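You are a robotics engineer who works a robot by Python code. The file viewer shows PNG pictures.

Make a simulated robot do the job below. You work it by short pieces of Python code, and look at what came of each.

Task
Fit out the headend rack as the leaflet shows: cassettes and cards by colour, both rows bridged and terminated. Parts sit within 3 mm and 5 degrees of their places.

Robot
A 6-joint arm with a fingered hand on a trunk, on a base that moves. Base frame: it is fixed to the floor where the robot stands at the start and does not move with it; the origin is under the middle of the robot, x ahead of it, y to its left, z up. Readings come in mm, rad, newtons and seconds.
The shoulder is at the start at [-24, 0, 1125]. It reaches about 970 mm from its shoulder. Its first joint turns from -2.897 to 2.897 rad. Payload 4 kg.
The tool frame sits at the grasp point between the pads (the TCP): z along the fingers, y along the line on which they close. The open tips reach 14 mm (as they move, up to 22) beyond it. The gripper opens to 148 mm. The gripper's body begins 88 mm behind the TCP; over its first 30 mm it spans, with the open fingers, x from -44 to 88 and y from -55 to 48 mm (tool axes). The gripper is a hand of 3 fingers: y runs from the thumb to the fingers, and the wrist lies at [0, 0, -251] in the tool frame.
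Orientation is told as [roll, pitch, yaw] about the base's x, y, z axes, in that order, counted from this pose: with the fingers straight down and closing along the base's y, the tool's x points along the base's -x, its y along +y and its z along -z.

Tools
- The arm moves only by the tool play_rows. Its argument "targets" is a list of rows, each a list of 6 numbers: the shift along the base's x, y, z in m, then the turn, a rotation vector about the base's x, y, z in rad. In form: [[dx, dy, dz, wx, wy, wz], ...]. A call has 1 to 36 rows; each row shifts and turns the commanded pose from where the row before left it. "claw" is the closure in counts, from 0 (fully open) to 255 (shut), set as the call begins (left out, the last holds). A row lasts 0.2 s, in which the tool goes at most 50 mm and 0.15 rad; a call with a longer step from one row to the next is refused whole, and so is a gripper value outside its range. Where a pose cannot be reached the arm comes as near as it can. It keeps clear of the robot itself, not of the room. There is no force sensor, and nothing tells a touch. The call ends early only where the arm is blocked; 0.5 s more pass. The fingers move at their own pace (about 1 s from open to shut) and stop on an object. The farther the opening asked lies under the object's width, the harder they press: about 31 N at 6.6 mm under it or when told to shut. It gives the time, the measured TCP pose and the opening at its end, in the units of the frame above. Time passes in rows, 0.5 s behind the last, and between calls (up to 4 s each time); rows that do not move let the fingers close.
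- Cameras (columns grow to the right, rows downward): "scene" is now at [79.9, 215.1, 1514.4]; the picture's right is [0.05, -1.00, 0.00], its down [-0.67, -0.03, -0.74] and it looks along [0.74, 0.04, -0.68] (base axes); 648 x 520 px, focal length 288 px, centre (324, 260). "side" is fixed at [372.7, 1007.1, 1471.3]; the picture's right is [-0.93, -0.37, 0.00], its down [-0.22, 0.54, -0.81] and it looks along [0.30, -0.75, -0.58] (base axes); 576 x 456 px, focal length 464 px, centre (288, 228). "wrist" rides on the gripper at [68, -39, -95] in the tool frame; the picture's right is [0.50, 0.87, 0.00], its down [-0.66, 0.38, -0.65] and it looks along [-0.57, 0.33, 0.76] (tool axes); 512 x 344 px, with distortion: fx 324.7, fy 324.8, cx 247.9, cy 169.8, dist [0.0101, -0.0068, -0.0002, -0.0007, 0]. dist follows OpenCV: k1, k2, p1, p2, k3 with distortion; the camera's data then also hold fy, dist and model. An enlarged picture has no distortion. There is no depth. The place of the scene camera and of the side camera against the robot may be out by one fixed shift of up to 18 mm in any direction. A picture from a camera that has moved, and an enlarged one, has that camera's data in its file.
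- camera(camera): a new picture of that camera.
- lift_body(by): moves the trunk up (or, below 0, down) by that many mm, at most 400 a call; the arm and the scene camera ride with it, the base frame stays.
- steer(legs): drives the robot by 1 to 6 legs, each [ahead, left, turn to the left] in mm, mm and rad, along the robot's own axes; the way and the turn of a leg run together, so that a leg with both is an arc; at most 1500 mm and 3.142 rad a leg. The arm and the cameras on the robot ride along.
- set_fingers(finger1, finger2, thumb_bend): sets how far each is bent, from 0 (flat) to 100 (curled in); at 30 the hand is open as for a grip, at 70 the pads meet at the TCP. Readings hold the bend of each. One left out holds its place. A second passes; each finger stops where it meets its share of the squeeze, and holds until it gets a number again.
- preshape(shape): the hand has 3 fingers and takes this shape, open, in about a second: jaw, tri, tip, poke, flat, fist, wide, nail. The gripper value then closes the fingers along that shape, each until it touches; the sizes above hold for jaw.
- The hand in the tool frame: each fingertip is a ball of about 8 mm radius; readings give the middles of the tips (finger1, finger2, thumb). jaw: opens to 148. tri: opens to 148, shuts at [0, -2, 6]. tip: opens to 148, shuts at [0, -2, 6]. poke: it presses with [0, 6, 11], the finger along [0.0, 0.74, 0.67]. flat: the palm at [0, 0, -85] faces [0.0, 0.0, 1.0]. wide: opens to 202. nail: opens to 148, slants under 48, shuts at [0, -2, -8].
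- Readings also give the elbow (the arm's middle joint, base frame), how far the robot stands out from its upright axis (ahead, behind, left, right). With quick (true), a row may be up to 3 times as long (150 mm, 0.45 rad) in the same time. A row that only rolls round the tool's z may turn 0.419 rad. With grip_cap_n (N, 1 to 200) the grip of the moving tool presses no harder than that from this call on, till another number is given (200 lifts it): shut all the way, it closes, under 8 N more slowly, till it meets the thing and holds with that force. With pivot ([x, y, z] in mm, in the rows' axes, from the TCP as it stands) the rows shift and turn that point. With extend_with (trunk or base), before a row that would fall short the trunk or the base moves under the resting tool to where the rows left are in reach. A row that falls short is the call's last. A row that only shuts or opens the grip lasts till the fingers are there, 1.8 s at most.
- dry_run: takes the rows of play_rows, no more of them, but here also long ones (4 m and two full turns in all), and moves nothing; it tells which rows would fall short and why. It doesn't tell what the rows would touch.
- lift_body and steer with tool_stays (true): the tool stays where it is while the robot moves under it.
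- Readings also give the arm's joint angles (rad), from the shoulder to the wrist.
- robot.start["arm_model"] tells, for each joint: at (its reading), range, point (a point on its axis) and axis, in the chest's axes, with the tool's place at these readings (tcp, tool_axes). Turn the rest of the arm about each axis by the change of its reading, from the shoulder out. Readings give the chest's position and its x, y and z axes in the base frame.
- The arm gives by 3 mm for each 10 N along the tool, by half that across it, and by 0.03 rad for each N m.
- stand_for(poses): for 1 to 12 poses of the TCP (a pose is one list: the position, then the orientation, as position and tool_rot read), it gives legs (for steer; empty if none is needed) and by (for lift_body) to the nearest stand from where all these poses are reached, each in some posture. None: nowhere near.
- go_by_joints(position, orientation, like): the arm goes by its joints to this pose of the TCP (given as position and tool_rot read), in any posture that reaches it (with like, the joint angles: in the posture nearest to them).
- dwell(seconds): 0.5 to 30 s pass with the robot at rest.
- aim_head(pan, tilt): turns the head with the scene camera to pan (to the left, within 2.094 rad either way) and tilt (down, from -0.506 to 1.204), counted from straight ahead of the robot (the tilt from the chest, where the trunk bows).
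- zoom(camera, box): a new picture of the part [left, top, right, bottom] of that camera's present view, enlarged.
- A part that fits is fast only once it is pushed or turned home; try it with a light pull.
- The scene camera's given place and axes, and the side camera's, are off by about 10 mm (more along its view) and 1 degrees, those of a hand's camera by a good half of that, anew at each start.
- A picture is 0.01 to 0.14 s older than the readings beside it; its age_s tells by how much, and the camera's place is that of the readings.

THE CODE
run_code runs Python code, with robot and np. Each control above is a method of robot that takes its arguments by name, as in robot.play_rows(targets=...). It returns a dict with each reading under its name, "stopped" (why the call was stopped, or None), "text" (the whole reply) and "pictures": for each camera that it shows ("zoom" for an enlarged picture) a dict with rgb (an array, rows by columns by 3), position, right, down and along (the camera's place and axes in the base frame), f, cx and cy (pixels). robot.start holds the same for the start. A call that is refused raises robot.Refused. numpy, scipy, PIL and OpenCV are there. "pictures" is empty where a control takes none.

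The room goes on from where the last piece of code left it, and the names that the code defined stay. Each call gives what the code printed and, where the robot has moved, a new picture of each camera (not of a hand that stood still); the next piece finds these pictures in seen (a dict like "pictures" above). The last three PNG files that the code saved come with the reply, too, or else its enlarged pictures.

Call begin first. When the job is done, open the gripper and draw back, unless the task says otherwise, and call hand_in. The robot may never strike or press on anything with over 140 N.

Request:
begin()

```text
The code runs in /workdir/runs/start0.
time_s: 0.0
position: [343.4, -45.1, 1121.1]
tool_rot: [0.001, 0.001, 0.001]
width: 148.3
shape: jaw
bend: [30.0, 30.0, 30.0]
fingertips: [[70.9, 41.5, 6.1], [-70.3, 41.1, 6.2], [0.0, -82.0, 7.3]]
joint angles: [0.136, -0.11, 0.0, 2.032, 0.021, 1.089, -1.714]
elbow: [23.7, -3.0, 1502.4]
trunk travel left (down, up): [-275.0, 42.0]
robot x, y, heading: [-2.4, -1.1, -0.003]
stands out: [425.0, 278.0, 330.0, 260.0]
chest position: [-55.0, -0.5, 1129.4]
chest axes: [[0.9912, 0.0, -0.1322], [0.0, 1.0, 0.0], [0.1322, 0.0, 0.9912]]
head pan, tilt: [0.047, 0.742]
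at 0 s; pictures: scene, wrist, side
```

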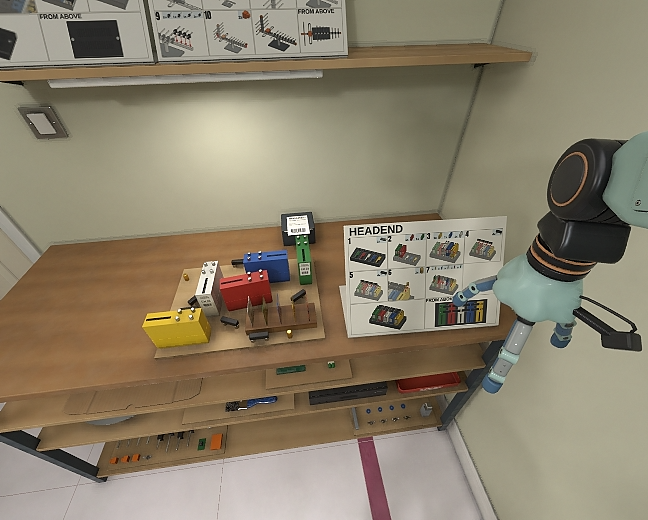

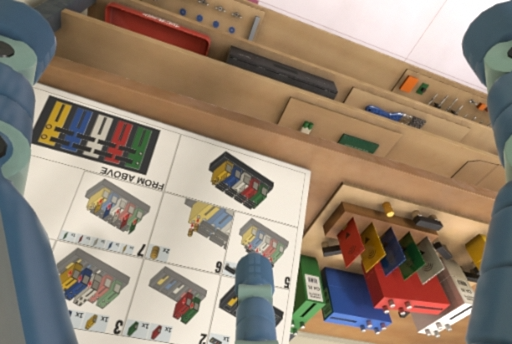

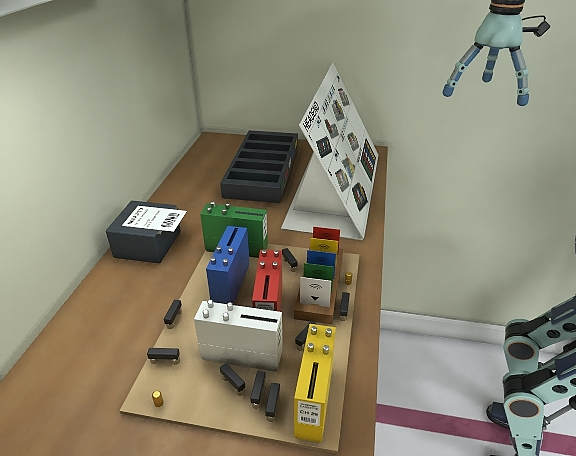

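```python
from PIL import Image
import cv2, json
def save(p,name):
    Image.fromarray(p['rgb']).save(name)
print(robot.start.keys())
print(robot.start['arm_model'])
r=robot.zoom(camera='scene',box=[335,210,515,345]); save(r['pictures']['zoom'],'a.png'); print(r['text']); print(r['pictures']['zoom']['rgb'].shape)
r=robot.zoom(camera='scene',box=[135,205,335,365]); save(r['pictures']['zoom'],'b.png')
r=robot.zoom(camera='side',box=[100,190,380,456]); save(r['pictures']['zoom'],'c.png')
```

```text
dict_keys(['stopped', 'text', 'time_s', 'position', 'tool_rot', 'width', 'shape', 'bend', 'fingertips', 'joint angles', 'elbow', 'trunk travel left (down, up)', 'robot x, y, heading', 'stands out', 'chest position', 'chest axes', 'head pan, tilt', 'pictures', 'arm_model'])
{'at': [0.13544, -0.11065, 0.0, 2.03139, 0.02007, 1.08926, -1.71426], 'range': [[-2.86234, 2.86234], [-1.46608, 2.05949], [0.0, 0.0], [0.03491, 2.56563], [-2.86234, 2.86234], [-2.00713, 2.00713], [-3.00197, 3.00197]], 'point': [[30.0, 0.0, -167.5], [30.0, 0.0, 0.0], [17.7, 1.7, 111.6], [26.5, 0.5, 376.3], [142.4, -15.3, 374.1], [361.1, -45.1, 293.5], [370.4, -45.1, 224.1]], 'axis': [[0.0, 0.0, -1.0], [0.135, 0.9908, 0.0], [0.0, 0.0, 0.0], [0.135, 0.9908, 0.0], [0.9308, -0.1268, -0.3429], [0.1418, 0.9897, 0.0189], [0.1324, 0.0, -0.9912]], 'slides': [False, False, False, False, False, False, False], 'tcp': [394.3, -45.1, 45.0], 'tool_axes': [[-0.9912, 0.0, -0.1324], [0.0, 1.0, 0.0], [0.1324, 0.0, -0.9912]]}
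3.60 times; it has an f, cx and cy of its own
(520, 648, 3)
at 0 s; pictures: a.png, b.png, c.png
```

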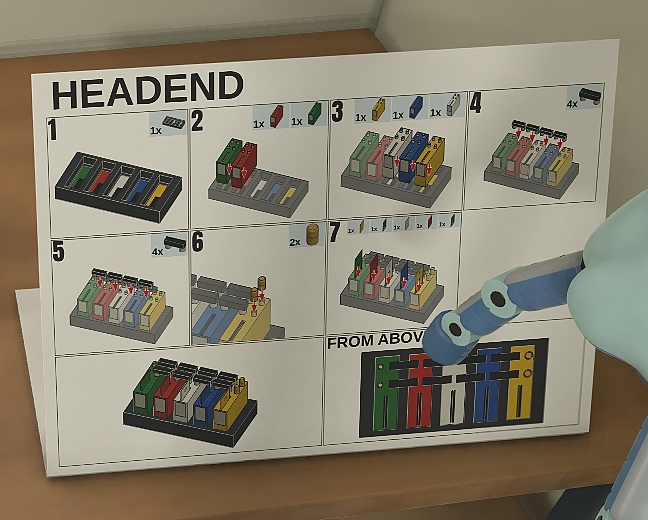

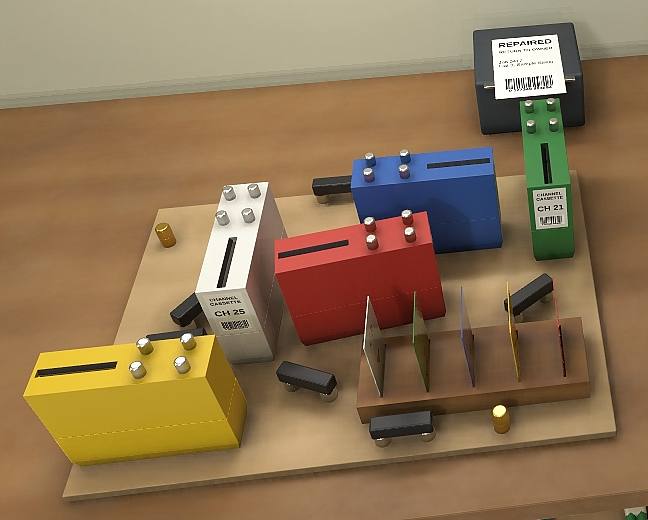

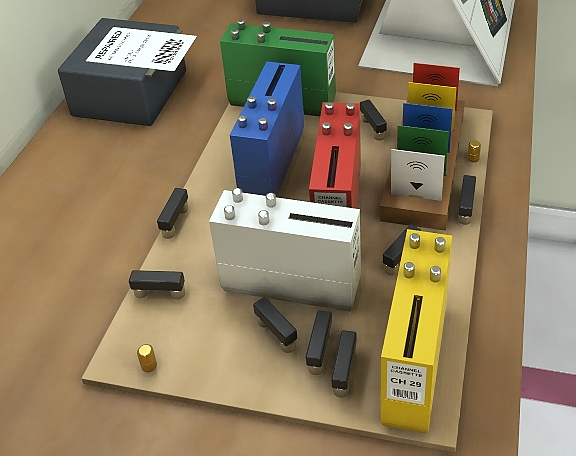

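```python
def zoom(cam,box,name=None):
    r=robot.zoom(camera=cam,box=[float(b) for b in box]); p=r['pictures']['zoom']
    if name: save(p,name)
    return p
zoom('scene',[345,232,430,305],'a.png')
zoom('scene',[420,228,505,298],'b.png')
zoom('side',[205,115,315,210],'c.png')
```

```text
at 0 s; pictures: a.png, b.png, c.png
```

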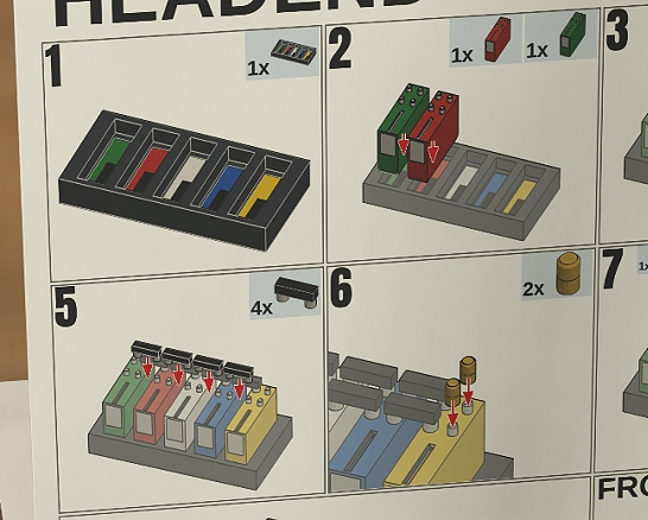

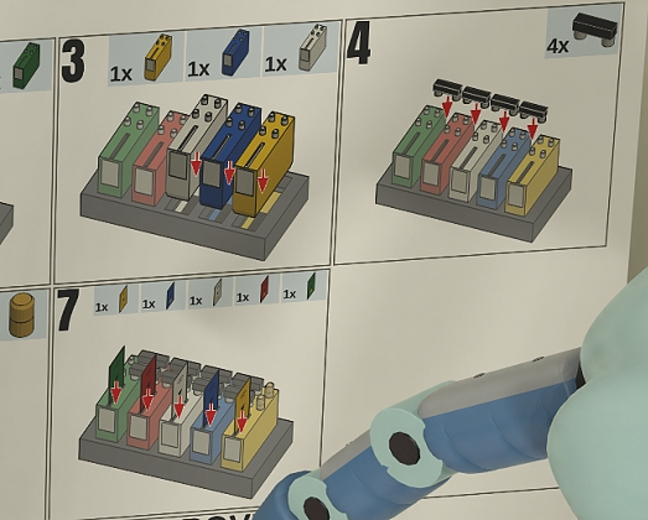

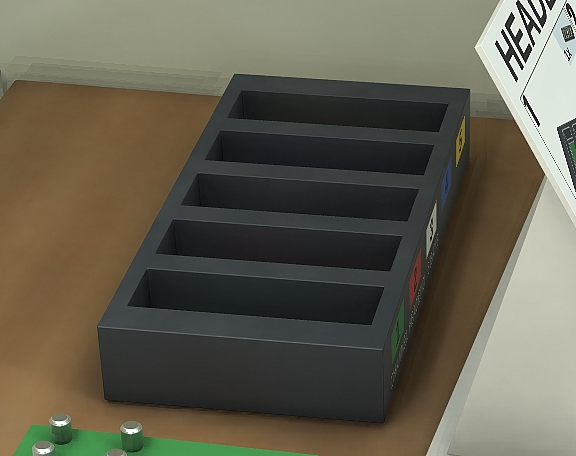

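```python
np.set_printoptions(precision=3,suppress=True,linewidth=150)
S0=robot.start['pictures']
for k,v in S0.items(): print(k,{a:b for a,b in v.items() if a!='rgb'})
def ray(p,uv):
    u,v=uv
    if 'dist' in p and p.get('dist') is not None:
        K=np.array([[p['f'],0,p['cx']],[0,p.get('fy',p['f']),p['cy']],[0,0,1]])
        x,y=cv2.undistortPoints(np.array([[[u,v]]],float),K,np.array(p['dist'],float))[0,0]
    else:
        x=(u-p['cx'])/p['f']; y=(v-p['cy'])/p.get('fy',p['f'])
    d=x*np.array(p['right'])+y*np.array(p['down'])+np.array(p['along'])
    return np.array(p['position'],float),d/np.linalg.norm(d)
def onz(p,uv,z):
    o,d=ray(p,uv); return o+d*(z-o[2])/d[2]
def tri(obs):
    A=np.zeros((3,3));b=np.zeros(3);R=[]
    for p,uv in obs:
        o,d=ray(p,uv);M=np.eye(3)-np.outer(d,d);A+=M;b+=M@o;R.append((o,M))
    X=np.linalg.solve(A,b)
    return X,[round(float(np.linalg.norm(M@(X-o))),2) for o,M in R]
def proj(p,X):
    X=np.atleast_2d(np.array(X,float))-np.array(p['position'])
    c=np.stack([X@np.array(p['right']),X@np.array(p['down']),X@np.array(p['along'])],1)
    x=c[:,0]/c[:,2];y=c[:,1]/c[:,2]
    if 'dist' in p and p.get('dist') is not None:
        k1,k2,p1,p2,k3=p['dist'];r2=x*x+y*y;k=1+k1*r2+k2*r2**2+k3*r2**3
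        x,y=x*k+2*p1*x*y+p2*(r2+2*x*x),y*k+p1*(r2+2*y*y)+2*p2*x*y
    return np.stack([p['cx']+p['f']*x,p['cy']+p.get('fy',p['f'])*y],1)
zb=zoom('scene',[135,205,335,365]); zc=zoom('side',[100,190,380,456])
print('tray NL',tri([(zb,(63,496)),(zc,(456,447))]))
print('tray FL',tri([(zb,(159,209)),(zc,(83,379))]))
print('tray NR',tri([(zb,(616,432)),(zc,(492,110))]))
print('term1',tri([(zb,(163,228)),(zc,(146,350))]))
print('term2',tri([(zb,(500,410)),(zc,(475,145))]))
print('yellow top NL',tri([(zb,(24,395)),(zc,(430,371))]))
print('leaflet top L',tri([(S0['scene'],(343.5,225.5)),(S0['side'],(299,135))]))
print('leaflet top R',tri([(S0['scene'],(507,216)),(S0['side'],(333,63))]))
print('leaflet bot L',tri([(S0['scene'],(348,337)),(S0['side'],(361,238))]))
zr=zoom('side',[205,115,315,210])
for z in [760,780,800]:
    print(z,[onz(zr,uv,z) for uv in [(98,326),(384,349),(470,89),(233,74)]])
```

```text
scene {'position': array([  79.9,  215.1, 1514.4]), 'right': array([ 0.048, -0.999,  0.   ]), 'down': array([-0.674, -0.032, -0.738]), 'along': array([ 0.737,  0.035, -0.675]), 'f': 288.3, 'cx': 324.0, 'cy': 260.0, 'age_s': 0.032}
wrist {'position': array([ 275.4,  -83.4, 1215.2]), 'right': array([-0.5  ,  0.866, -0.001]), 'down': array([0.655, 0.378, 0.654]), 'along': array([ 0.567,  0.326, -0.756]), 'f': 324.7, 'cx': 247.9, 'cy': 169.8, 'fy': 324.8, 'dist': array([ 0.01 , -0.007, -0.   , -0.001,  0.   ]), 'model': 'radial', 'age_s': 0.029}
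side {'position': array([ 372.7, 1007.1, 1471.3]), 'right': array([-0.927, -0.374,  0.   ]), 'down': array([-0.218,  0.541, -0.812]), 'along': array([ 0.304, -0.753, -0.583]), 'f': 463.6, 'cx': 288.0, 'cy': 228.0, 'age_s': 0.021}
tray NL (array([433.999, 661.565, 838.39 ]), [3.28, 3.28])
tray FL (array([760.166, 722.632, 831.966]), [3.17, 3.17])
tray NR (array([515.828, 230.748, 839.93 ]), [7.4, 7.4])
term1 (array([711.174, 689.934, 856.086]), [4.05, 4.05])
term2 (array([514.358, 326.263, 862.829]), [4.83, 4.83])
yellow top NL (array([460.243, 665.193, 934.952]), [2.54, 2.54])
leaflet top L (array([ 678.249,  194.865, 1082.446]), [3.52, 3.52])
leaflet top R (array([ 738.488, -233.329, 1095.062]), [5.38, 5.38])
leaflet bot L (array([526.405, 168.609, 835.828]), [8.81, 8.81])
760 [array([1022.119,  -53.034,  760.   ]), array([842.938, -94.634, 760.   ]), array([ 932.193, -477.285,  760.   ]), array([1112.627, -434.537,  760.   ])]
780 [array([1003.859,  -23.225,  780.   ]), array([829.716, -63.656, 780.   ]), array([ 916.461, -435.548,  780.   ]), array([1091.822, -394.002,  780.   ])]
800 [array([985.599,   6.583, 800.   ]), array([816.494, -32.678, 800.   ]), array([ 900.73, -393.81,  800.  ]), array([1071.018, -353.466,  800.   ])]
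at 0 s; pictures: 008_zoom.png, 009_zoom.png, 010_zoom.png
```

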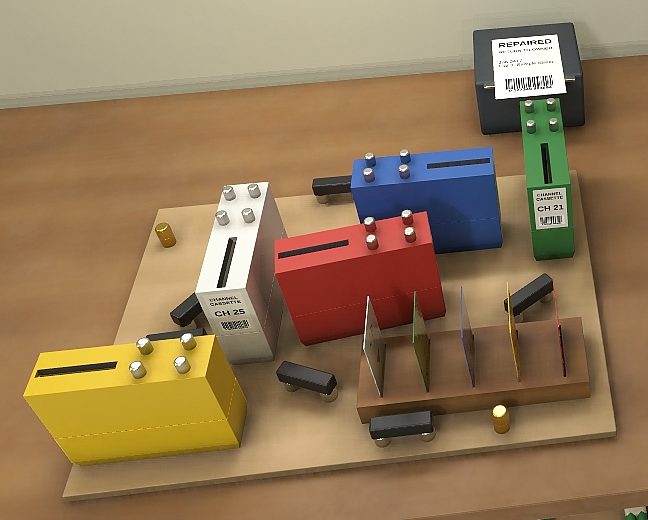

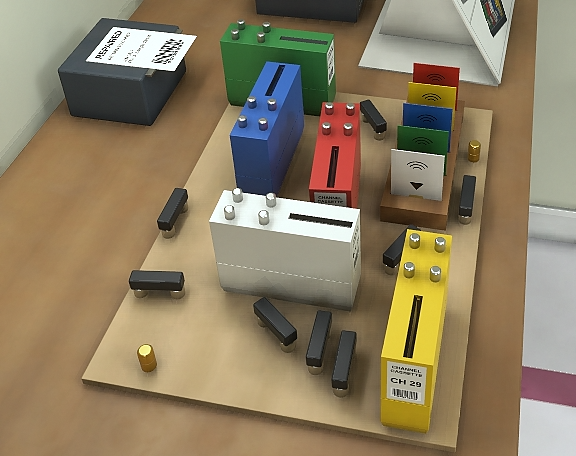

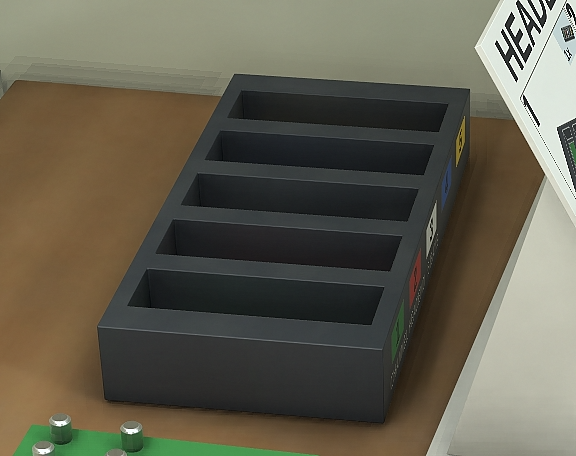

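```python
sc=S0['scene'];sd=S0['side']
for uv in [(0,398),(200,370),(350,352),(500,334),(440,213),(50,244)]: print('edge',uv,onz(sc,uv,830))
for uv in [(391,147),(375,456),(203,132),(0,372)]: print('side',uv,onz(sd,uv,830))
# shelf
for uv in [(531,58),(488,43),(300,68),(0,82)]:
    o,d=ray(sc,uv);print(uv,o,d,[o+d*(x-o[0])/d[0] for x in (800,900,1000)])
print(robot.stand_for(poses=[[880,-60,950,0,0,0]]))
print(robot.stand_for(poses=[[880,-60,950,0,0,0],[920,-160,950,0,0,0],[880,80,950,0,0,0],[880,-60,1100,0,0,0]]))
print(robot.stand_for(poses=[[700,680,860,0,0,0],[500,300,860,0,0,0]]))
```

```text
edge (0, 398) [319.887 975.53  830.   ]
edge (200, 370) [408.401 538.908 830.   ]
edge (350, 352) [475.325 166.118 830.   ]
edge (500, 334) [ 549.383 -246.407  830.   ]
edge (440, 213) [1148.374 -230.868  830.   ]
edge (50, 244) [ 866.772 1279.76   830.   ]
side (391, 147) [ 570.325 -345.97   830.   ]
side (375, 456) [387.416 643.207 830.   ]
side (203, 132) [1174.951 -224.272  830.   ]
side (0, 372) [996.122 736.148 830.   ]
(531, 58) [  79.9  215.1 1514.4] [ 0.878 -0.466 -0.112] [array([ 800.   , -166.751, 1422.88 ]), array([ 900.   , -219.778, 1410.171]), array([1000.   , -272.806, 1397.461])]
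(488, 43) [  79.9  215.1 1514.4] [ 0.925 -0.37  -0.087] [array([ 800.   ,  -73.031, 1446.632]), array([ 900.   , -113.044, 1437.221]), array([1000.   , -153.056, 1427.81 ])]
(300, 68) [  79.9  215.1 1514.4] [ 0.981  0.116 -0.152] [array([ 800.   ,  300.269, 1402.519]), array([ 900.   ,  312.097, 1386.982]), array([1000.   ,  323.924, 1371.445])]
(0, 82) [  79.9  215.1 1514.4] [ 0.676  0.724 -0.135] [array([ 800.   ,  986.318, 1370.675]), array([ 900.   , 1093.417, 1350.715]), array([1000.   , 1200.516, 1330.756])]
{'stopped': None, 'text': 'legs: [[225.0, -75.0, 0.0]]\nby: 0.0', 'legs': [[225.0, -75.0, 0.0]], 'by': 0.0, 'pictures': {}}
{'stopped': None, 'text': 'legs: None\nby: None', 'legs': None, 'by': None, 'pictures': {}}
{'stopped': None, 'text': 'legs: [[150.0, 450.0, 0.0]]\nby: 0.0', 'legs': [[150.0, 450.0, 0.0]], 'by': 0.0, 'pictures': {}}
at 0 s; pictures: scene, wrist, side
```

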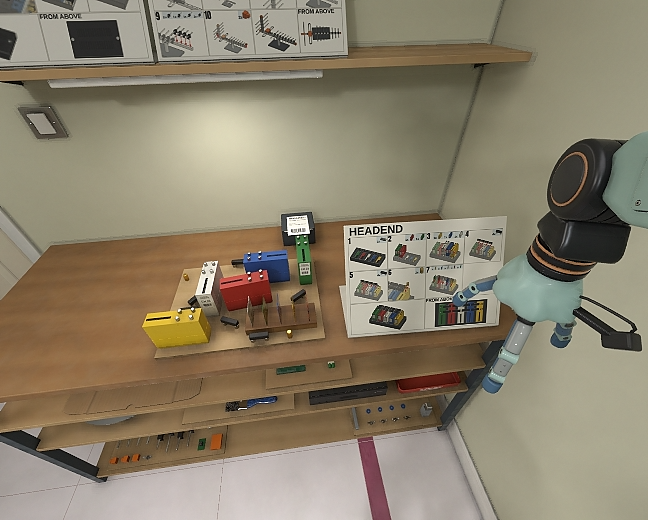

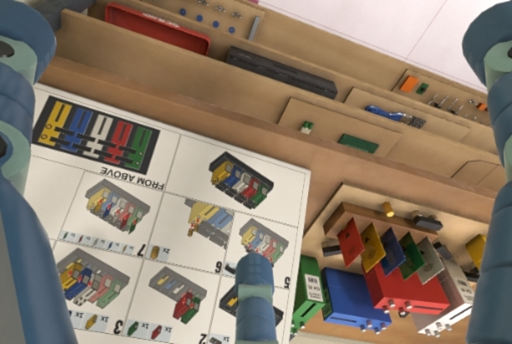

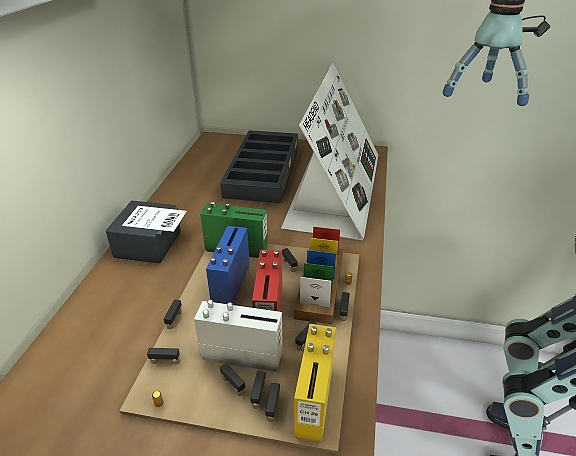

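```python
from scipy.spatial.transform import Rotation as Rot
R0=np.diag([-1.,1,-1])
def Rof(rpy): return Rot.from_euler('xyz',rpy).as_matrix()@R0
def rpyof(R): return Rot.from_matrix(R@R0).as_euler('xyz')
ST={'r':robot.start}
def upd(r):
    if 'position' in r: ST['r']=r
    if r.get('stopped'): print('STOPPED:',r['stopped'])
    return r
def P(): return np.array(ST['r']['position'],float)
def RR(): return Rof(ST['r']['tool_rot'])
def show():
    r=ST['r']; print('t',r['time_s'],'pos',r['position'],'rot',r['tool_rot'],'w',r['width'],'bend',r['bend'],'q',r['joint angles'],'base',r['robot x, y, heading'],'elbow',r['elbow'])
def mkrows(dp,w,step=40.,astep=0.14):
    dp=np.array(dp,float);w=np.array(w,float)
    n=max(1,int(np.ceil(np.linalg.norm(dp)/step-1e-9)),int(np.ceil(np.linalg.norm(w)/astep-1e-9)))
    return [list(map(float,list(dp/n/1000)+list(w/n)))]*n
def play(rows,**kw):
    r=None
    for i in range(0,len(rows),36):
        r=upd(robot.play_rows(targets=rows[i:i+36],**kw))
        if r['stopped']: break
    return r
def rel(dp,w=(0,0,0),step=40.,astep=0.14,**kw): return play(mkrows(dp,w,step,astep),**kw)
def delta(p,R=None):
    dp=np.array(p,float)-P()
    w=np.zeros(3) if R is None else Rot.from_matrix(R@RR().T).as_rotvec()
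    return dp,w
def goto(p,R=None,step=40.,astep=0.14,**kw):
    dp,w=delta(p,R); return rel(dp,w,step,astep,**kw)
def dry(p,R=None):
    dp,w=delta(p,R); return robot.dry_run(targets=[list(map(float,list(dp/1000)+list(w)))])['text']
print(dry([343,-45,1200]))
r=goto([343,-45,1200]); print(r['text']); print(r.keys(), r['pictures'].keys())
r=upd(robot.aim_head(pan=-0.9,tilt=0.8)); print(r['pictures'].keys()); H1=robot.camera(camera='scene')['pictures']['scene']; save(H1,'a.png')
r=upd(robot.aim_head(pan=0.0,tilt=1.2)); H2=robot.camera(camera='scene')['pictures']['scene']; save(H2,'b.png')
r=upd(robot.aim_head(pan=0.1,tilt=0.3)); H3=robot.camera(camera='scene')['pictures']['scene']; save(H3,'c.png')
r=upd(robot.aim_head(pan=0.047,tilt=0.742))
zoom('scene',[355,290,500,340],'c2.png')
show()
```

```text
every row is in reach
fingertips at the last pose, as now bent (base frame): [[271.0, -4.0, 1195.0], [413.0, -4.0, 1195.0], [342.0, -127.0, 1195.0]]
time_s: 0.9
position: [342.3, -44.9, 1200.8]
tool_rot: [0.001, 0.0, 0.001]
width: 148.3
shape: jaw
bend: [30.0, 30.0, 30.0]
fingertips: [[70.9, 41.5, 6.1], [-70.3, 41.1, 6.2], [0.0, -82.0, 7.3]]
joint angles: [0.14, -0.166, 0.0, 1.859, 0.019, 1.316, -1.714]
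elbow: [2.4, 4.2, 1504.4]
joints allow a turn about the tool's z of: [4.712, -1.222]
trunk travel left (down, up): [-275.0, 42.0]
robot x, y, heading: [-2.4, -1.1, -0.003]
stands out: [425.0, 278.0, 330.0, 260.0]
chest position: [-54.9, -0.5, 1129.4]
chest axes: [[0.9912, 0.0, -0.1323], [0.0, 1.0, 0.0], [0.1323, 0.0, 0.9912]]
head pan, tilt: [0.047, 0.742]
dict_keys(['stopped', 'text', 'time_s', 'position', 'tool_rot', 'width', 'shape', 'bend', 'fingertips', 'joint angles', 'elbow', "joints allow a turn about the tool's z of", 'trunk travel left (down, up)', 'robot x, y, heading', 'stands out', 'chest position', 'chest axes', 'head pan, tilt', 'pictures']) dict_keys([])
dict_keys([])
t 7.0 pos [343.6, -44.4, 1199.8] rot [0.001, 0.001, 0.001] w 148.3 bend [30.0, 30.0, 30.0] q [0.14, -0.166, 0.0, 1.859, 0.019, 1.316, -1.714] base [-2.4, -1.1, -0.003] elbow [2.7, 2.2, 1500.3]
at 7 s; pictures: scene, wrist, side, b.png, c.png, c2.png
```

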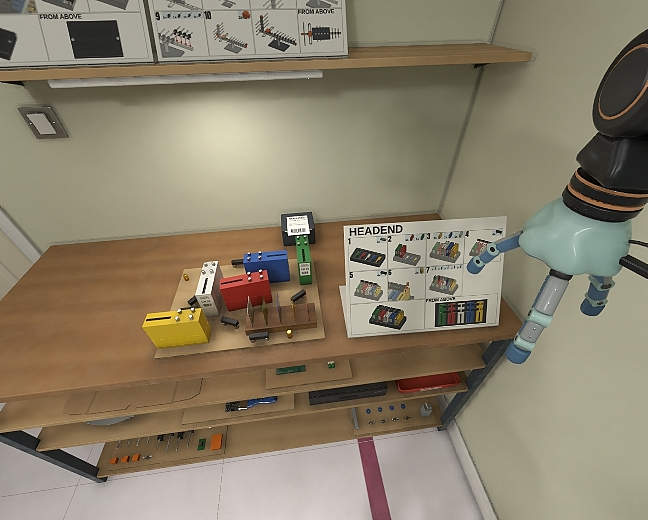

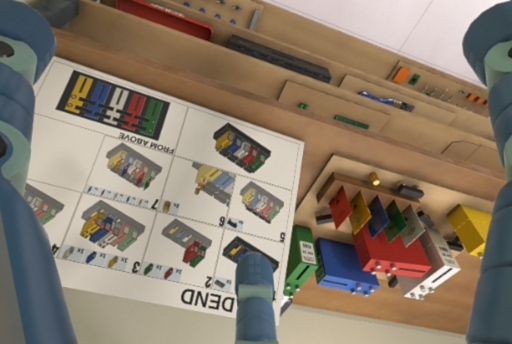

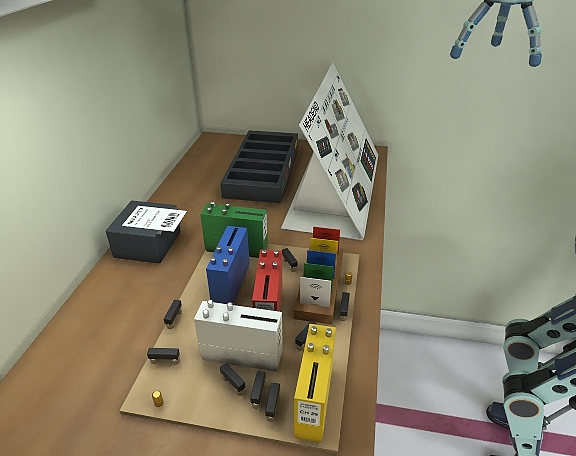

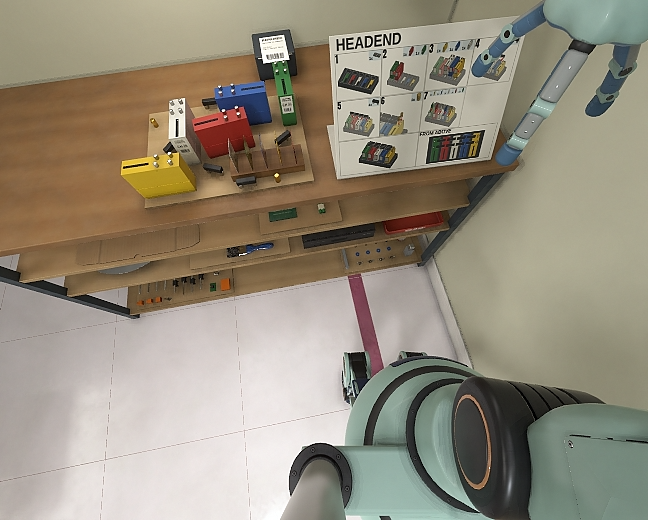

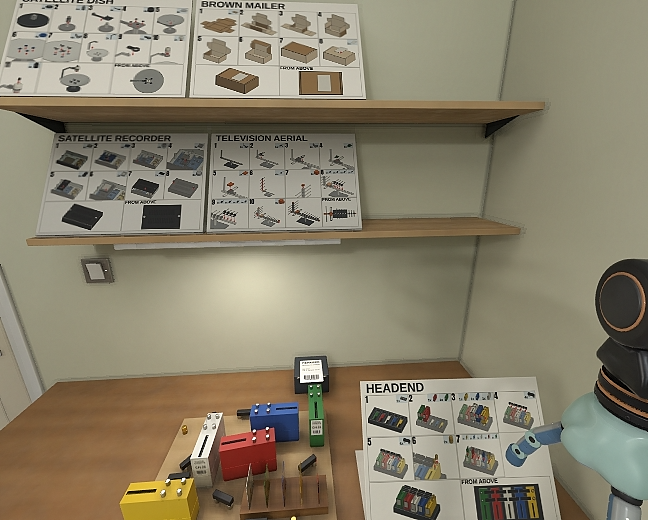

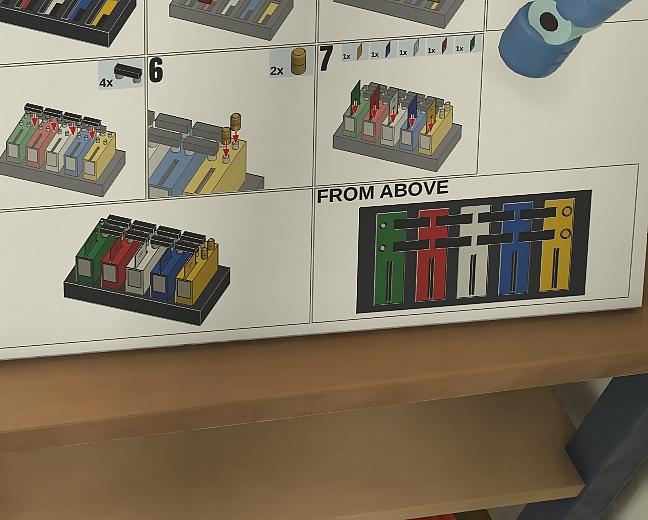

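```python
Z=[[0,0,0,0,0,0]]
def claw(c,**kw):
    r=upd(robot.play_rows(targets=Z,claw=int(c),**kw)); return r
r=upd(robot.aim_head(pan=-0.7,tilt=0.7))
ims=[]
for shp in ['jaw','tip','nail']:
    r=upd(robot.preshape(shape=shp))
    row=[]
    for c in [120,180,220,255]:
        r=claw(c); print(shp,c,r['width'],r['bend'],r['fingertips'])
        s=robot.camera(camera='scene')['pictures']['scene']
        u,v=proj(s,P()+[0,0,50])[0]
        z=zoom('scene',[u-75,v-60,u+75,v+60])
        row.append(cv2.resize(z['rgb'],(400,320)))
    ims.append(np.hstack(row))
Image.fromarray(np.vstack(ims)).save('a.png')
```

```text
jaw 120 77.9 [49.0, 49.0, 49.0] [[40.0, 22.5, 6.4], [-40.6, 23.9, 5.5], [-0.4, -46.8, 6.3]]
jaw 180 42.9 [60.0, 60.0, 58.0] [[24.0, 14.3, 4.4], [-24.0, 14.3, 5.2], [0.0, -28.8, 4.8]]
jaw 220 20.1 [72.0, 72.0, 65.0] [[7.0, 3.2, 0.8], [-6.3, 3.7, 0.7], [0.3, -11.0, 1.9]]
jaw 255 0.1 [71.0, 71.0, 70.0] [[5.0, 3.0, 6.2], [-4.6, 2.1, 5.5], [0.2, -4.7, 5.6]]
tip 120 69.6 [53.0, 53.0, 50.0] [[35.1, 20.3, 5.2], [-33.7, 19.8, 5.0], [0.1, -43.6, 5.5]]
tip 180 39.5 [60.0, 61.0, 59.0] [[22.7, 12.8, 5.2], [-22.2, 12.8, 4.0], [0.1, -27.9, 6.2]]
tip 220 17.6 [65.0, 65.0, 65.0] [[15.1, 7.5, 6.2], [-14.7, 9.5, 5.6], [0.3, -18.7, 6.3]]
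tip 255 0.2 [71.0, 71.0, 70.0] [[4.4, 3.4, 6.8], [-5.2, 4.0, 6.1], [-0.3, -5.0, 6.4]]
nail 120 71.1 [53.0, 53.0, 50.0] [[34.8, 20.3, 4.9], [-34.1, 19.5, 5.6], [-0.2, -43.9, 5.6]]
nail 180 39.9 [66.0, 67.0, 51.0] [[21.3, 11.9, -10.4], [-21.2, 12.1, -9.7], [0.4, -28.1, -9.0]]
nail 220 20.4 [71.0, 71.0, 58.0] [[14.7, 7.8, -8.5], [-14.9, 9.8, -8.1], [0.1, -17.9, -7.6]]
nail 255 0.0 [75.0, 75.0, 84.0] [[5.0, 4.0, -8.6], [-6.8, 4.0, -9.1], [0.4, -4.6, -8.7]]
at 30 s; pictures: scene, wrist, side, a.png
```

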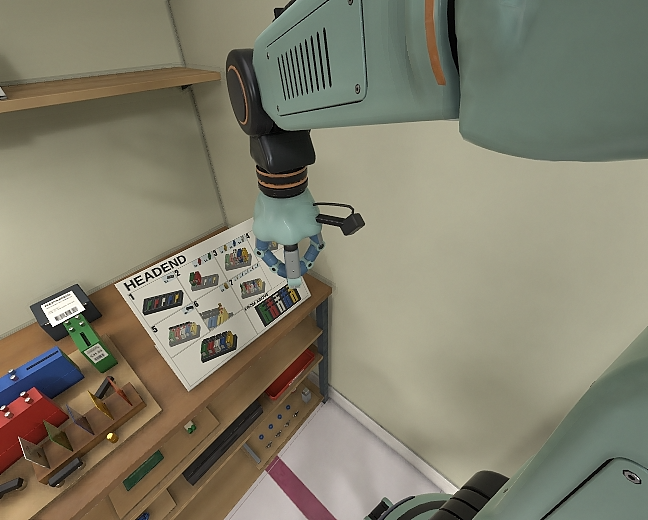

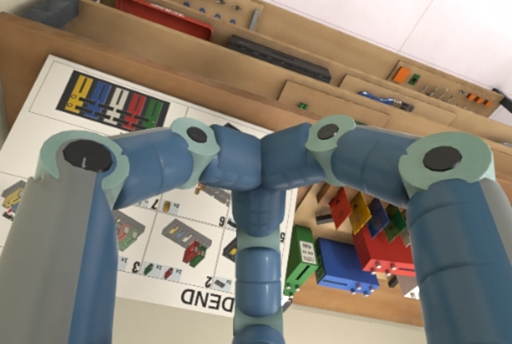

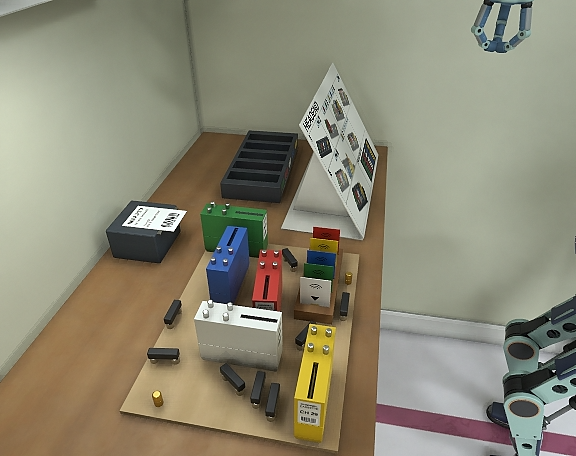

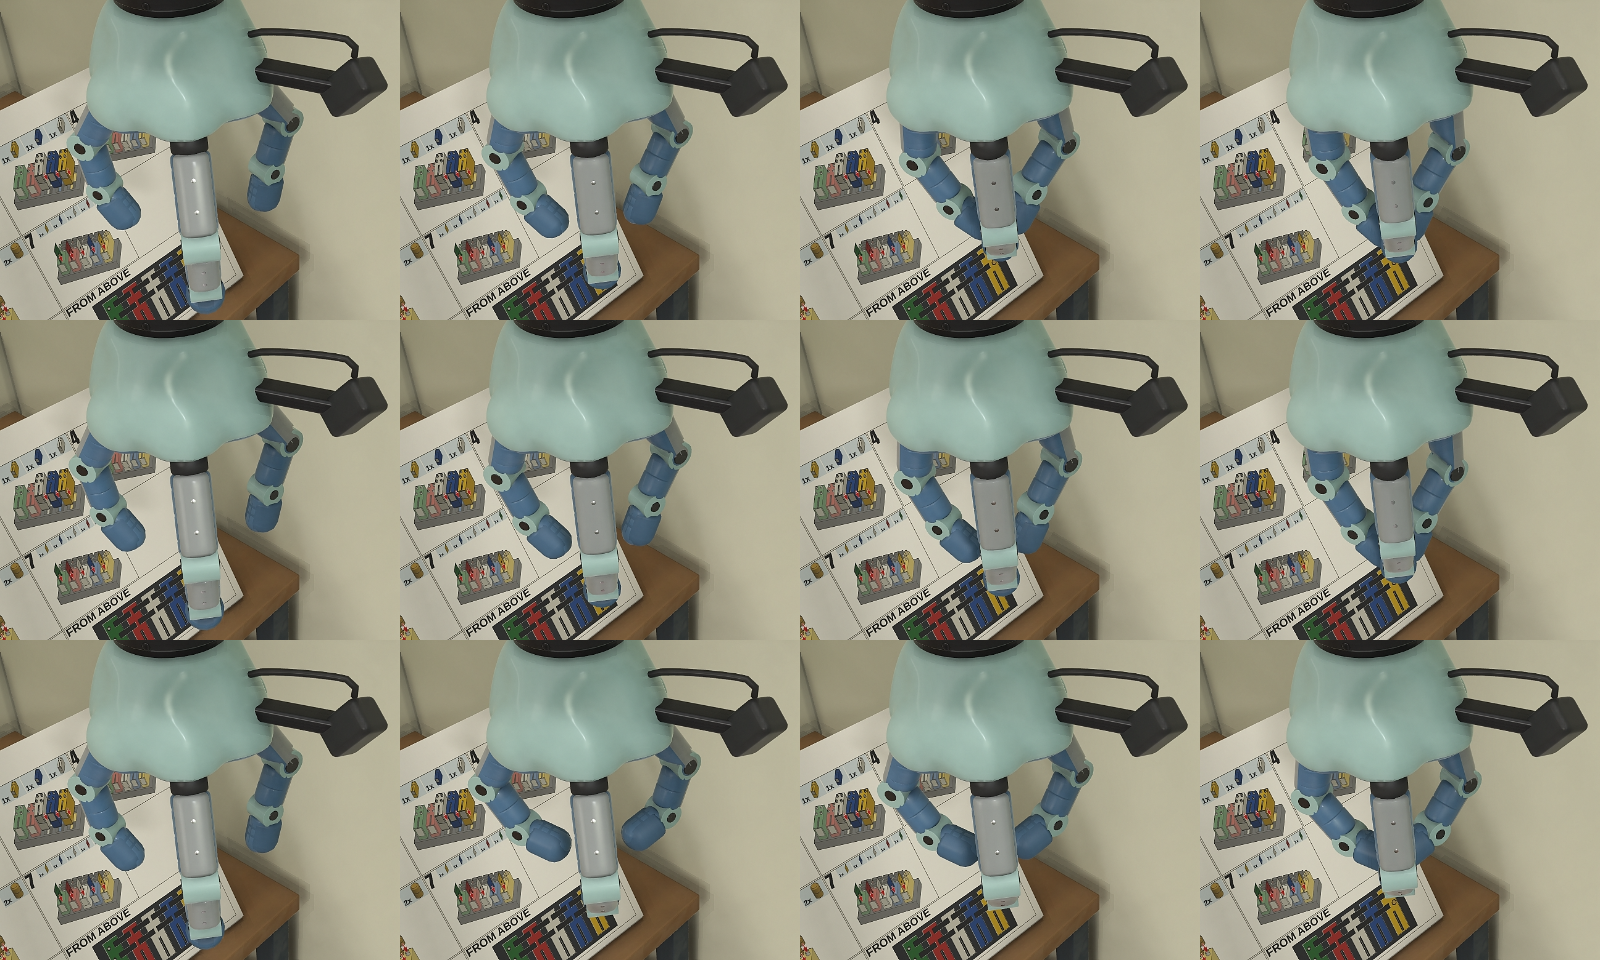

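```python
r=upd(robot.preshape(shape='tip'))
r=upd(robot.aim_head(pan=0.0,tilt=0.8))
def trunk():
    r=ST['r'];print(r['chest position'],r['chest axes'],r['stands out'],r['trunk travel left (down, up)'],r['position'])
r=rel([-130,0,0]); trunk()
r=upd(robot.lift_body(by=42,tool_stays=True)); trunk()
zoom('side',[426,260,576,456],'a.png')
r=upd(robot.lift_body(by=-120,tool_stays=True)); trunk()
zoom('side',[426,260,576,456],'b.png')
r=upd(robot.lift_body(by=120,tool_stays=True)); trunk()
show()
```

```text
[-55.0, -0.5, 1129.4] [[0.9912, 0.0, -0.1323], [0.0, 1.0, 0.0], [0.1323, 0.0, 0.9912]] [294.0, 278.0, 335.0, 260.0] [-275.0, 42.0] [211.9, -45.1, 1201.5]
[-37.1, -0.1, 1171.1] [[0.9978, 0.0, -0.0662], [0.0, 1.0, 0.0], [0.0662, 0.0, 0.9978]] [293.0, 260.0, 335.0, 260.0] [-317.0, 0.0] [210.3, -45.1, 1199.6]
[-67.6, 0.1, 1052.0] [[0.9838, 0.0, -0.1792], [0.0, 1.0, 0.0], [0.1792, 0.0, 0.9838]] [294.0, 309.0, 335.0, 260.0] [-197.0, 120.0] [210.0, -45.7, 1202.3]
[-34.0, -0.0, 1171.6] [[0.9977, 0.0, -0.0673], [0.0, 1.0, 0.0], [0.0673, 0.0, 0.9977]] [295.0, 260.0, 335.0, 260.0] [-317.0, 0.0] [211.0, -44.1, 1199.7]
t 39.3 pos [211.0, -44.1, 1199.7] rot [0.0, 0.001, 0.0] w 147.5 bend [30.0, 30.0, 30.0] q [0.222, -0.485, 0.0, 2.321, 0.016, 1.243, -1.796] base [-2.3, -1.1, -0.003] elbow [-119.2, 32.5, 1527.2]
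at 39 s; pictures: scene, wrist, side, a.png, b.png
```

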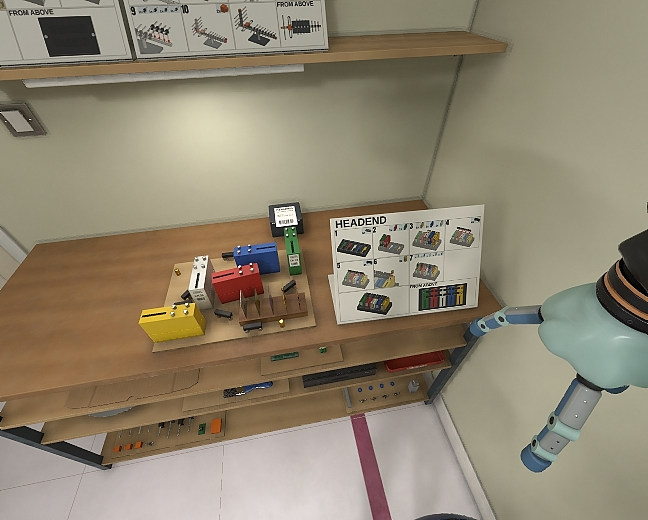

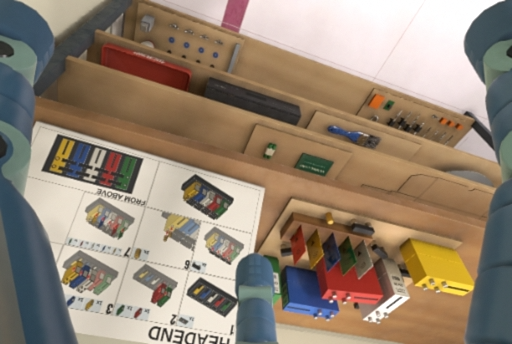

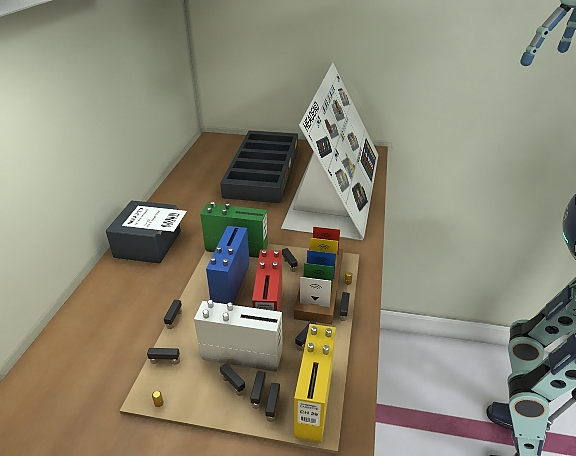

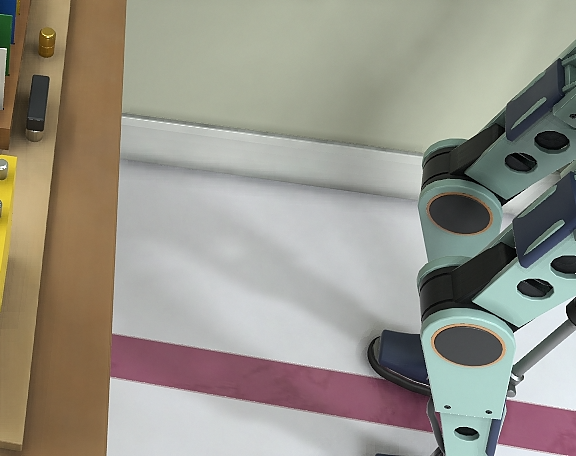

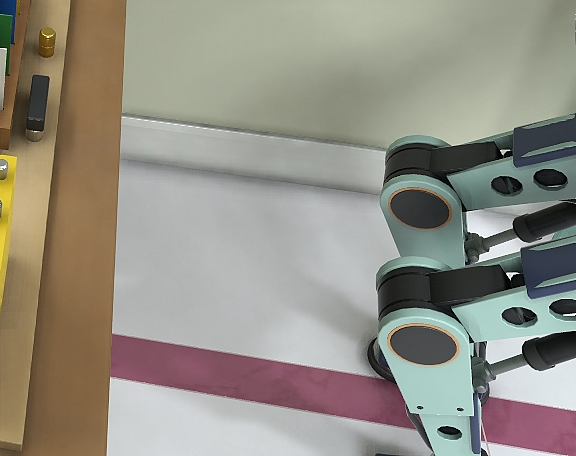

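```python
TH=0.185
def Rz(t): return Rot.from_rotvec([0,0,t]).as_matrix()
def W(a,l,z=0.): return Rz(TH)@np.array([a,l,z],float)
def Tb(p): return (Rz(-TH)@np.array(p,float).T).T
def base(): return np.array(ST['r']['robot x, y, heading'],float)
def drive(a,l,h=None,**kw):
    b=base(); h=TH if h is None else h
    legs=[]
    if abs(h-b[2])>0.03: legs.append([0.,0.,float(h-b[2])]); hh=h
    else: hh=b[2]
    d=Rz(-hh)@(W(a,l)-np.array([b[0],b[1],0]))
    legs.append([float(d[0]),float(d[1]),0.])
    r=upd(robot.steer(legs=legs,**kw)); b=base(); print('base',Tb([b[0],b[1],0])[:2],b[2],'t',r['time_s']); return r
r=upd(robot.aim_head(pan=0.0,tilt=0.45)); SA=robot.camera(camera='scene')['pictures']['scene']; save(SA,'a.png')
r=drive(150,330); print(r['text'])
r=upd(robot.aim_head(pan=-0.3,tilt=0.45)); SB=robot.camera(camera='scene')['pictures']['scene']; save(SB,'b.png')
r=upd(robot.aim_head(pan=-0.3,tilt=0.9))
```

```text
base [151.339 331.926] 0.194 t 44.8
time_s: 44.8
position: [306.0, 353.1, 1200.6]
tool_rot: [-0.001, 0.001, 0.187]
width: 147.5
shape: tip
bend: [30.0, 30.0, 30.0]
fingertips: [[70.4, 40.9, 6.1], [-70.9, 40.7, 5.6], [-0.2, -82.6, 6.1]]
joint angles: [0.222, -0.485, 0.0, 2.318, 0.016, 1.243, -1.796]
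elbow: [-32.0, 365.3, 1526.7]
trunk travel left (down, up): [-317.0, 0.0]
robot x, y, heading: [87.7, 354.1, 0.194]
stands out: [294.0, 260.0, 335.0, 260.0]
chest position: [54.9, 350.9, 1171.1]
chest axes: [[0.9801, 0.1869, -0.0668], [-0.1873, 0.9823, 0.0], [0.0656, 0.0125, 0.9978]]
head pan, tilt: [0.0, 0.449]
at 47 s; pictures: scene, wrist, side, a.png, b.png
```

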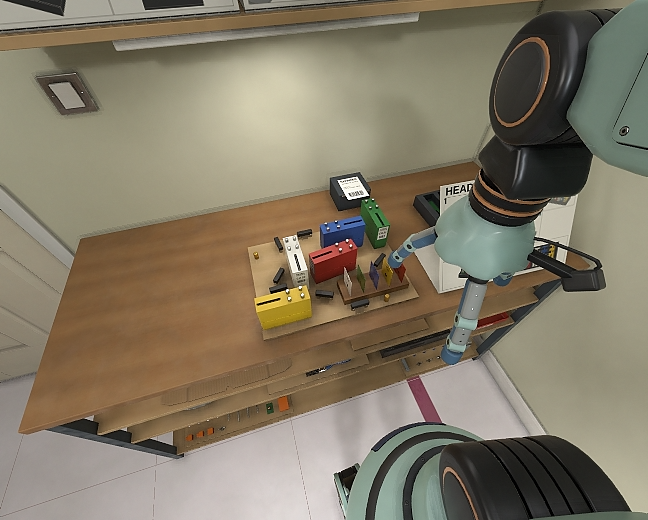

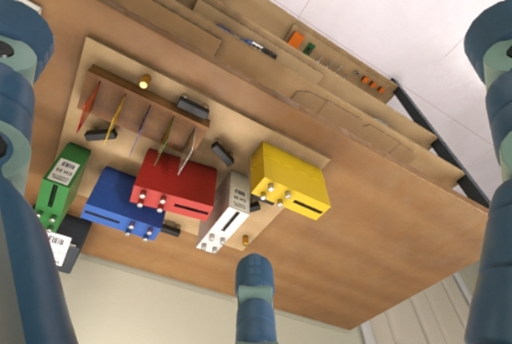

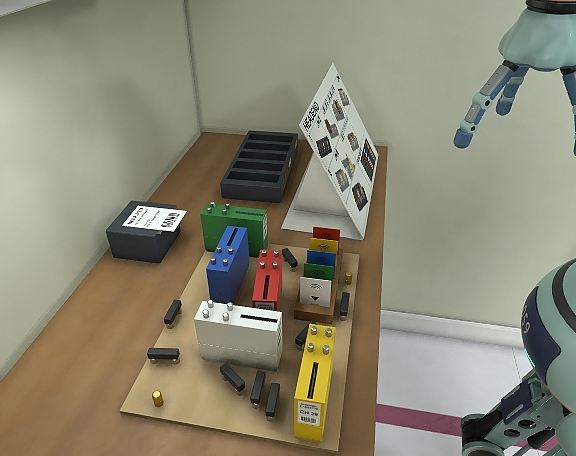

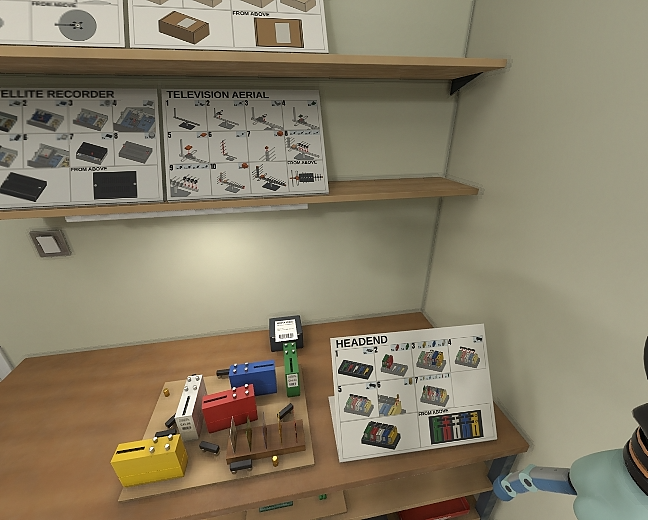

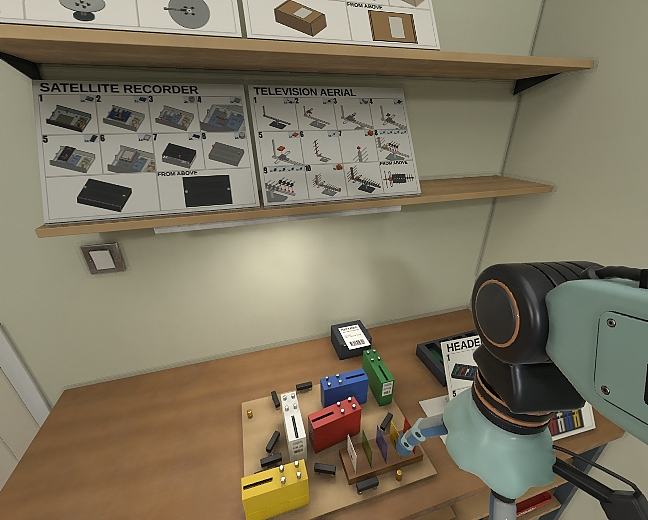

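```python
for n,u1,u2 in [('shelf FR top',(479,189),(552,186)),('shelf FR bot',(479,195),(552,192)),('lamp R',(308,208),(401,210)),('lamp L',(66,222),(155,234)),('leaf',(329,193),(421,193)),('upper',(506,66),(593,67)),('leaflet TL',(330.5,338),(441,342))]:
    X,e=tri([(SA,u1),(SB,u2)]);print(n,Tb(X),e)
def Ry_(psi,tilt=None):
    R=Rof([0,0,TH+psi])
    if tilt is not None: R=Rot.from_rotvec(Rz(TH)@np.array(tilt,float)).as_matrix()@R
    return R
print(dry(W(620,330,1100),Ry_(0)))
r=goto(W(620,330,1100),Ry_(0)); show()
```

```text
shelf FR top [ 895.235 -425.993 1408.787] [1.25, 1.25]
shelf FR bot [ 889.028 -425.752 1391.948] [0.96, 0.96]
lamp R [ 905.778   88.803 1373.452] [0.45, 0.45]
lamp L [ 919.089  692.796 1365.396] [0.56, 0.56]
leaf [ 913.585   27.949 1412.263] [1.87, 1.87]
upper [ 885.818 -414.337 1715.403] [1.17, 1.17]
leaflet TL [ 687.824   67.67  1094.069] [0.15, 0.15]
every row is in reach
fingertips at the last pose, as now bent (base frame): [[471.0, 465.0, 1094.0], [610.0, 492.0, 1094.0], [563.0, 358.0, 1094.0]]
t 49.2 pos [548.2, 438.0, 1098.3] rot [-0.001, 0.004, 0.188] w 147.5 bend [30.0, 30.0, 30.0] q [0.014, 0.279, 0.0, 1.815, 0.0, 0.986, -1.585] base [87.8, 354.3, 0.194] elbow [244.1, 384.5, 1508.7]
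at 49 s; pictures: scene, wrist, side
```

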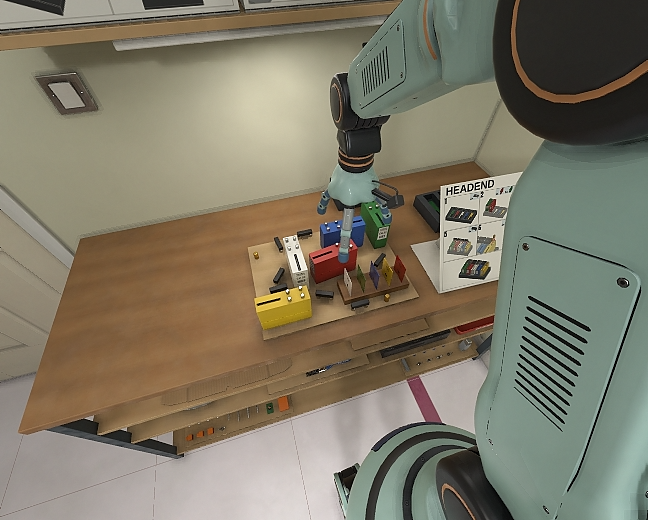

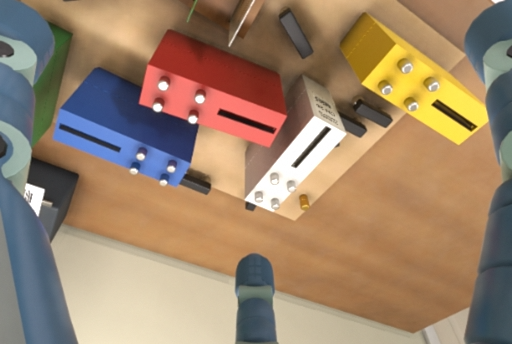

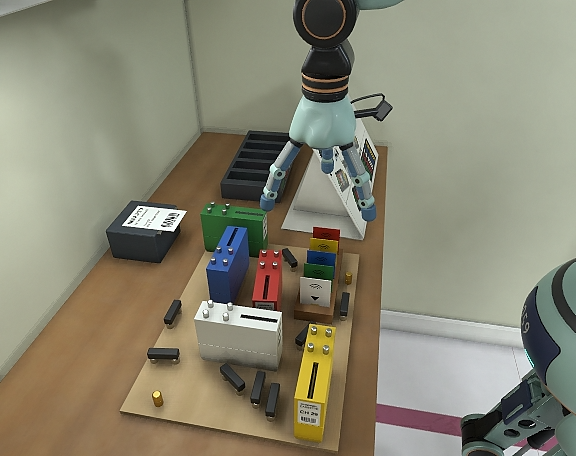

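```python
import time
t=time.time()
w=robot.camera(camera='wrist')['pictures']['wrist']; print({a:b for a,b in w.items() if a!='rgb'})
z=zoom('wrist',[128,20,300,150],'a.png'); print({a:b for a,b in z.items() if a!='rgb'},z['rgb'].shape)
z=zoom('wrist',[300,0,500,150],'b.png'); print({a:b for a,b in z.items() if a!='rgb'},z['rgb'].shape)
print(time.time()-t)
```

```text
{'position': array([ 488.8,  388.9, 1192.3]), 'right': array([-0.653,  0.757,  0.002]), 'down': array([0.576, 0.495, 0.65 ]), 'along': array([ 0.492,  0.426, -0.76 ]), 'f': 324.7, 'cx': 247.9, 'cy': 169.8, 'fy': 324.8, 'dist': array([ 0.01 , -0.007, -0.   , -0.001,  0.   ]), 'model': 'radial', 'age_s': 0.043}
{'position': array([ 488.8,  388.9, 1192.3]), 'right': array([-0.653,  0.757,  0.002]), 'down': array([0.576, 0.495, 0.65 ]), 'along': array([ 0.492,  0.426, -0.76 ]), 'f': 865.4, 'cx': 345.9, 'cy': 398.1, 'age_s': 0.043} (346, 512, 3)
{'position': array([ 488.8,  388.9, 1192.3]), 'right': array([-0.653,  0.757,  0.002]), 'down': array([0.576, 0.495, 0.65 ]), 'along': array([ 0.492,  0.426, -0.76 ]), 'f': 749.7, 'cx': -94.6, 'cy': 390.9, 'age_s': 0.043} (346, 512, 3)
2.5038647651672363
at 49 s; pictures: a.png, b.png
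```

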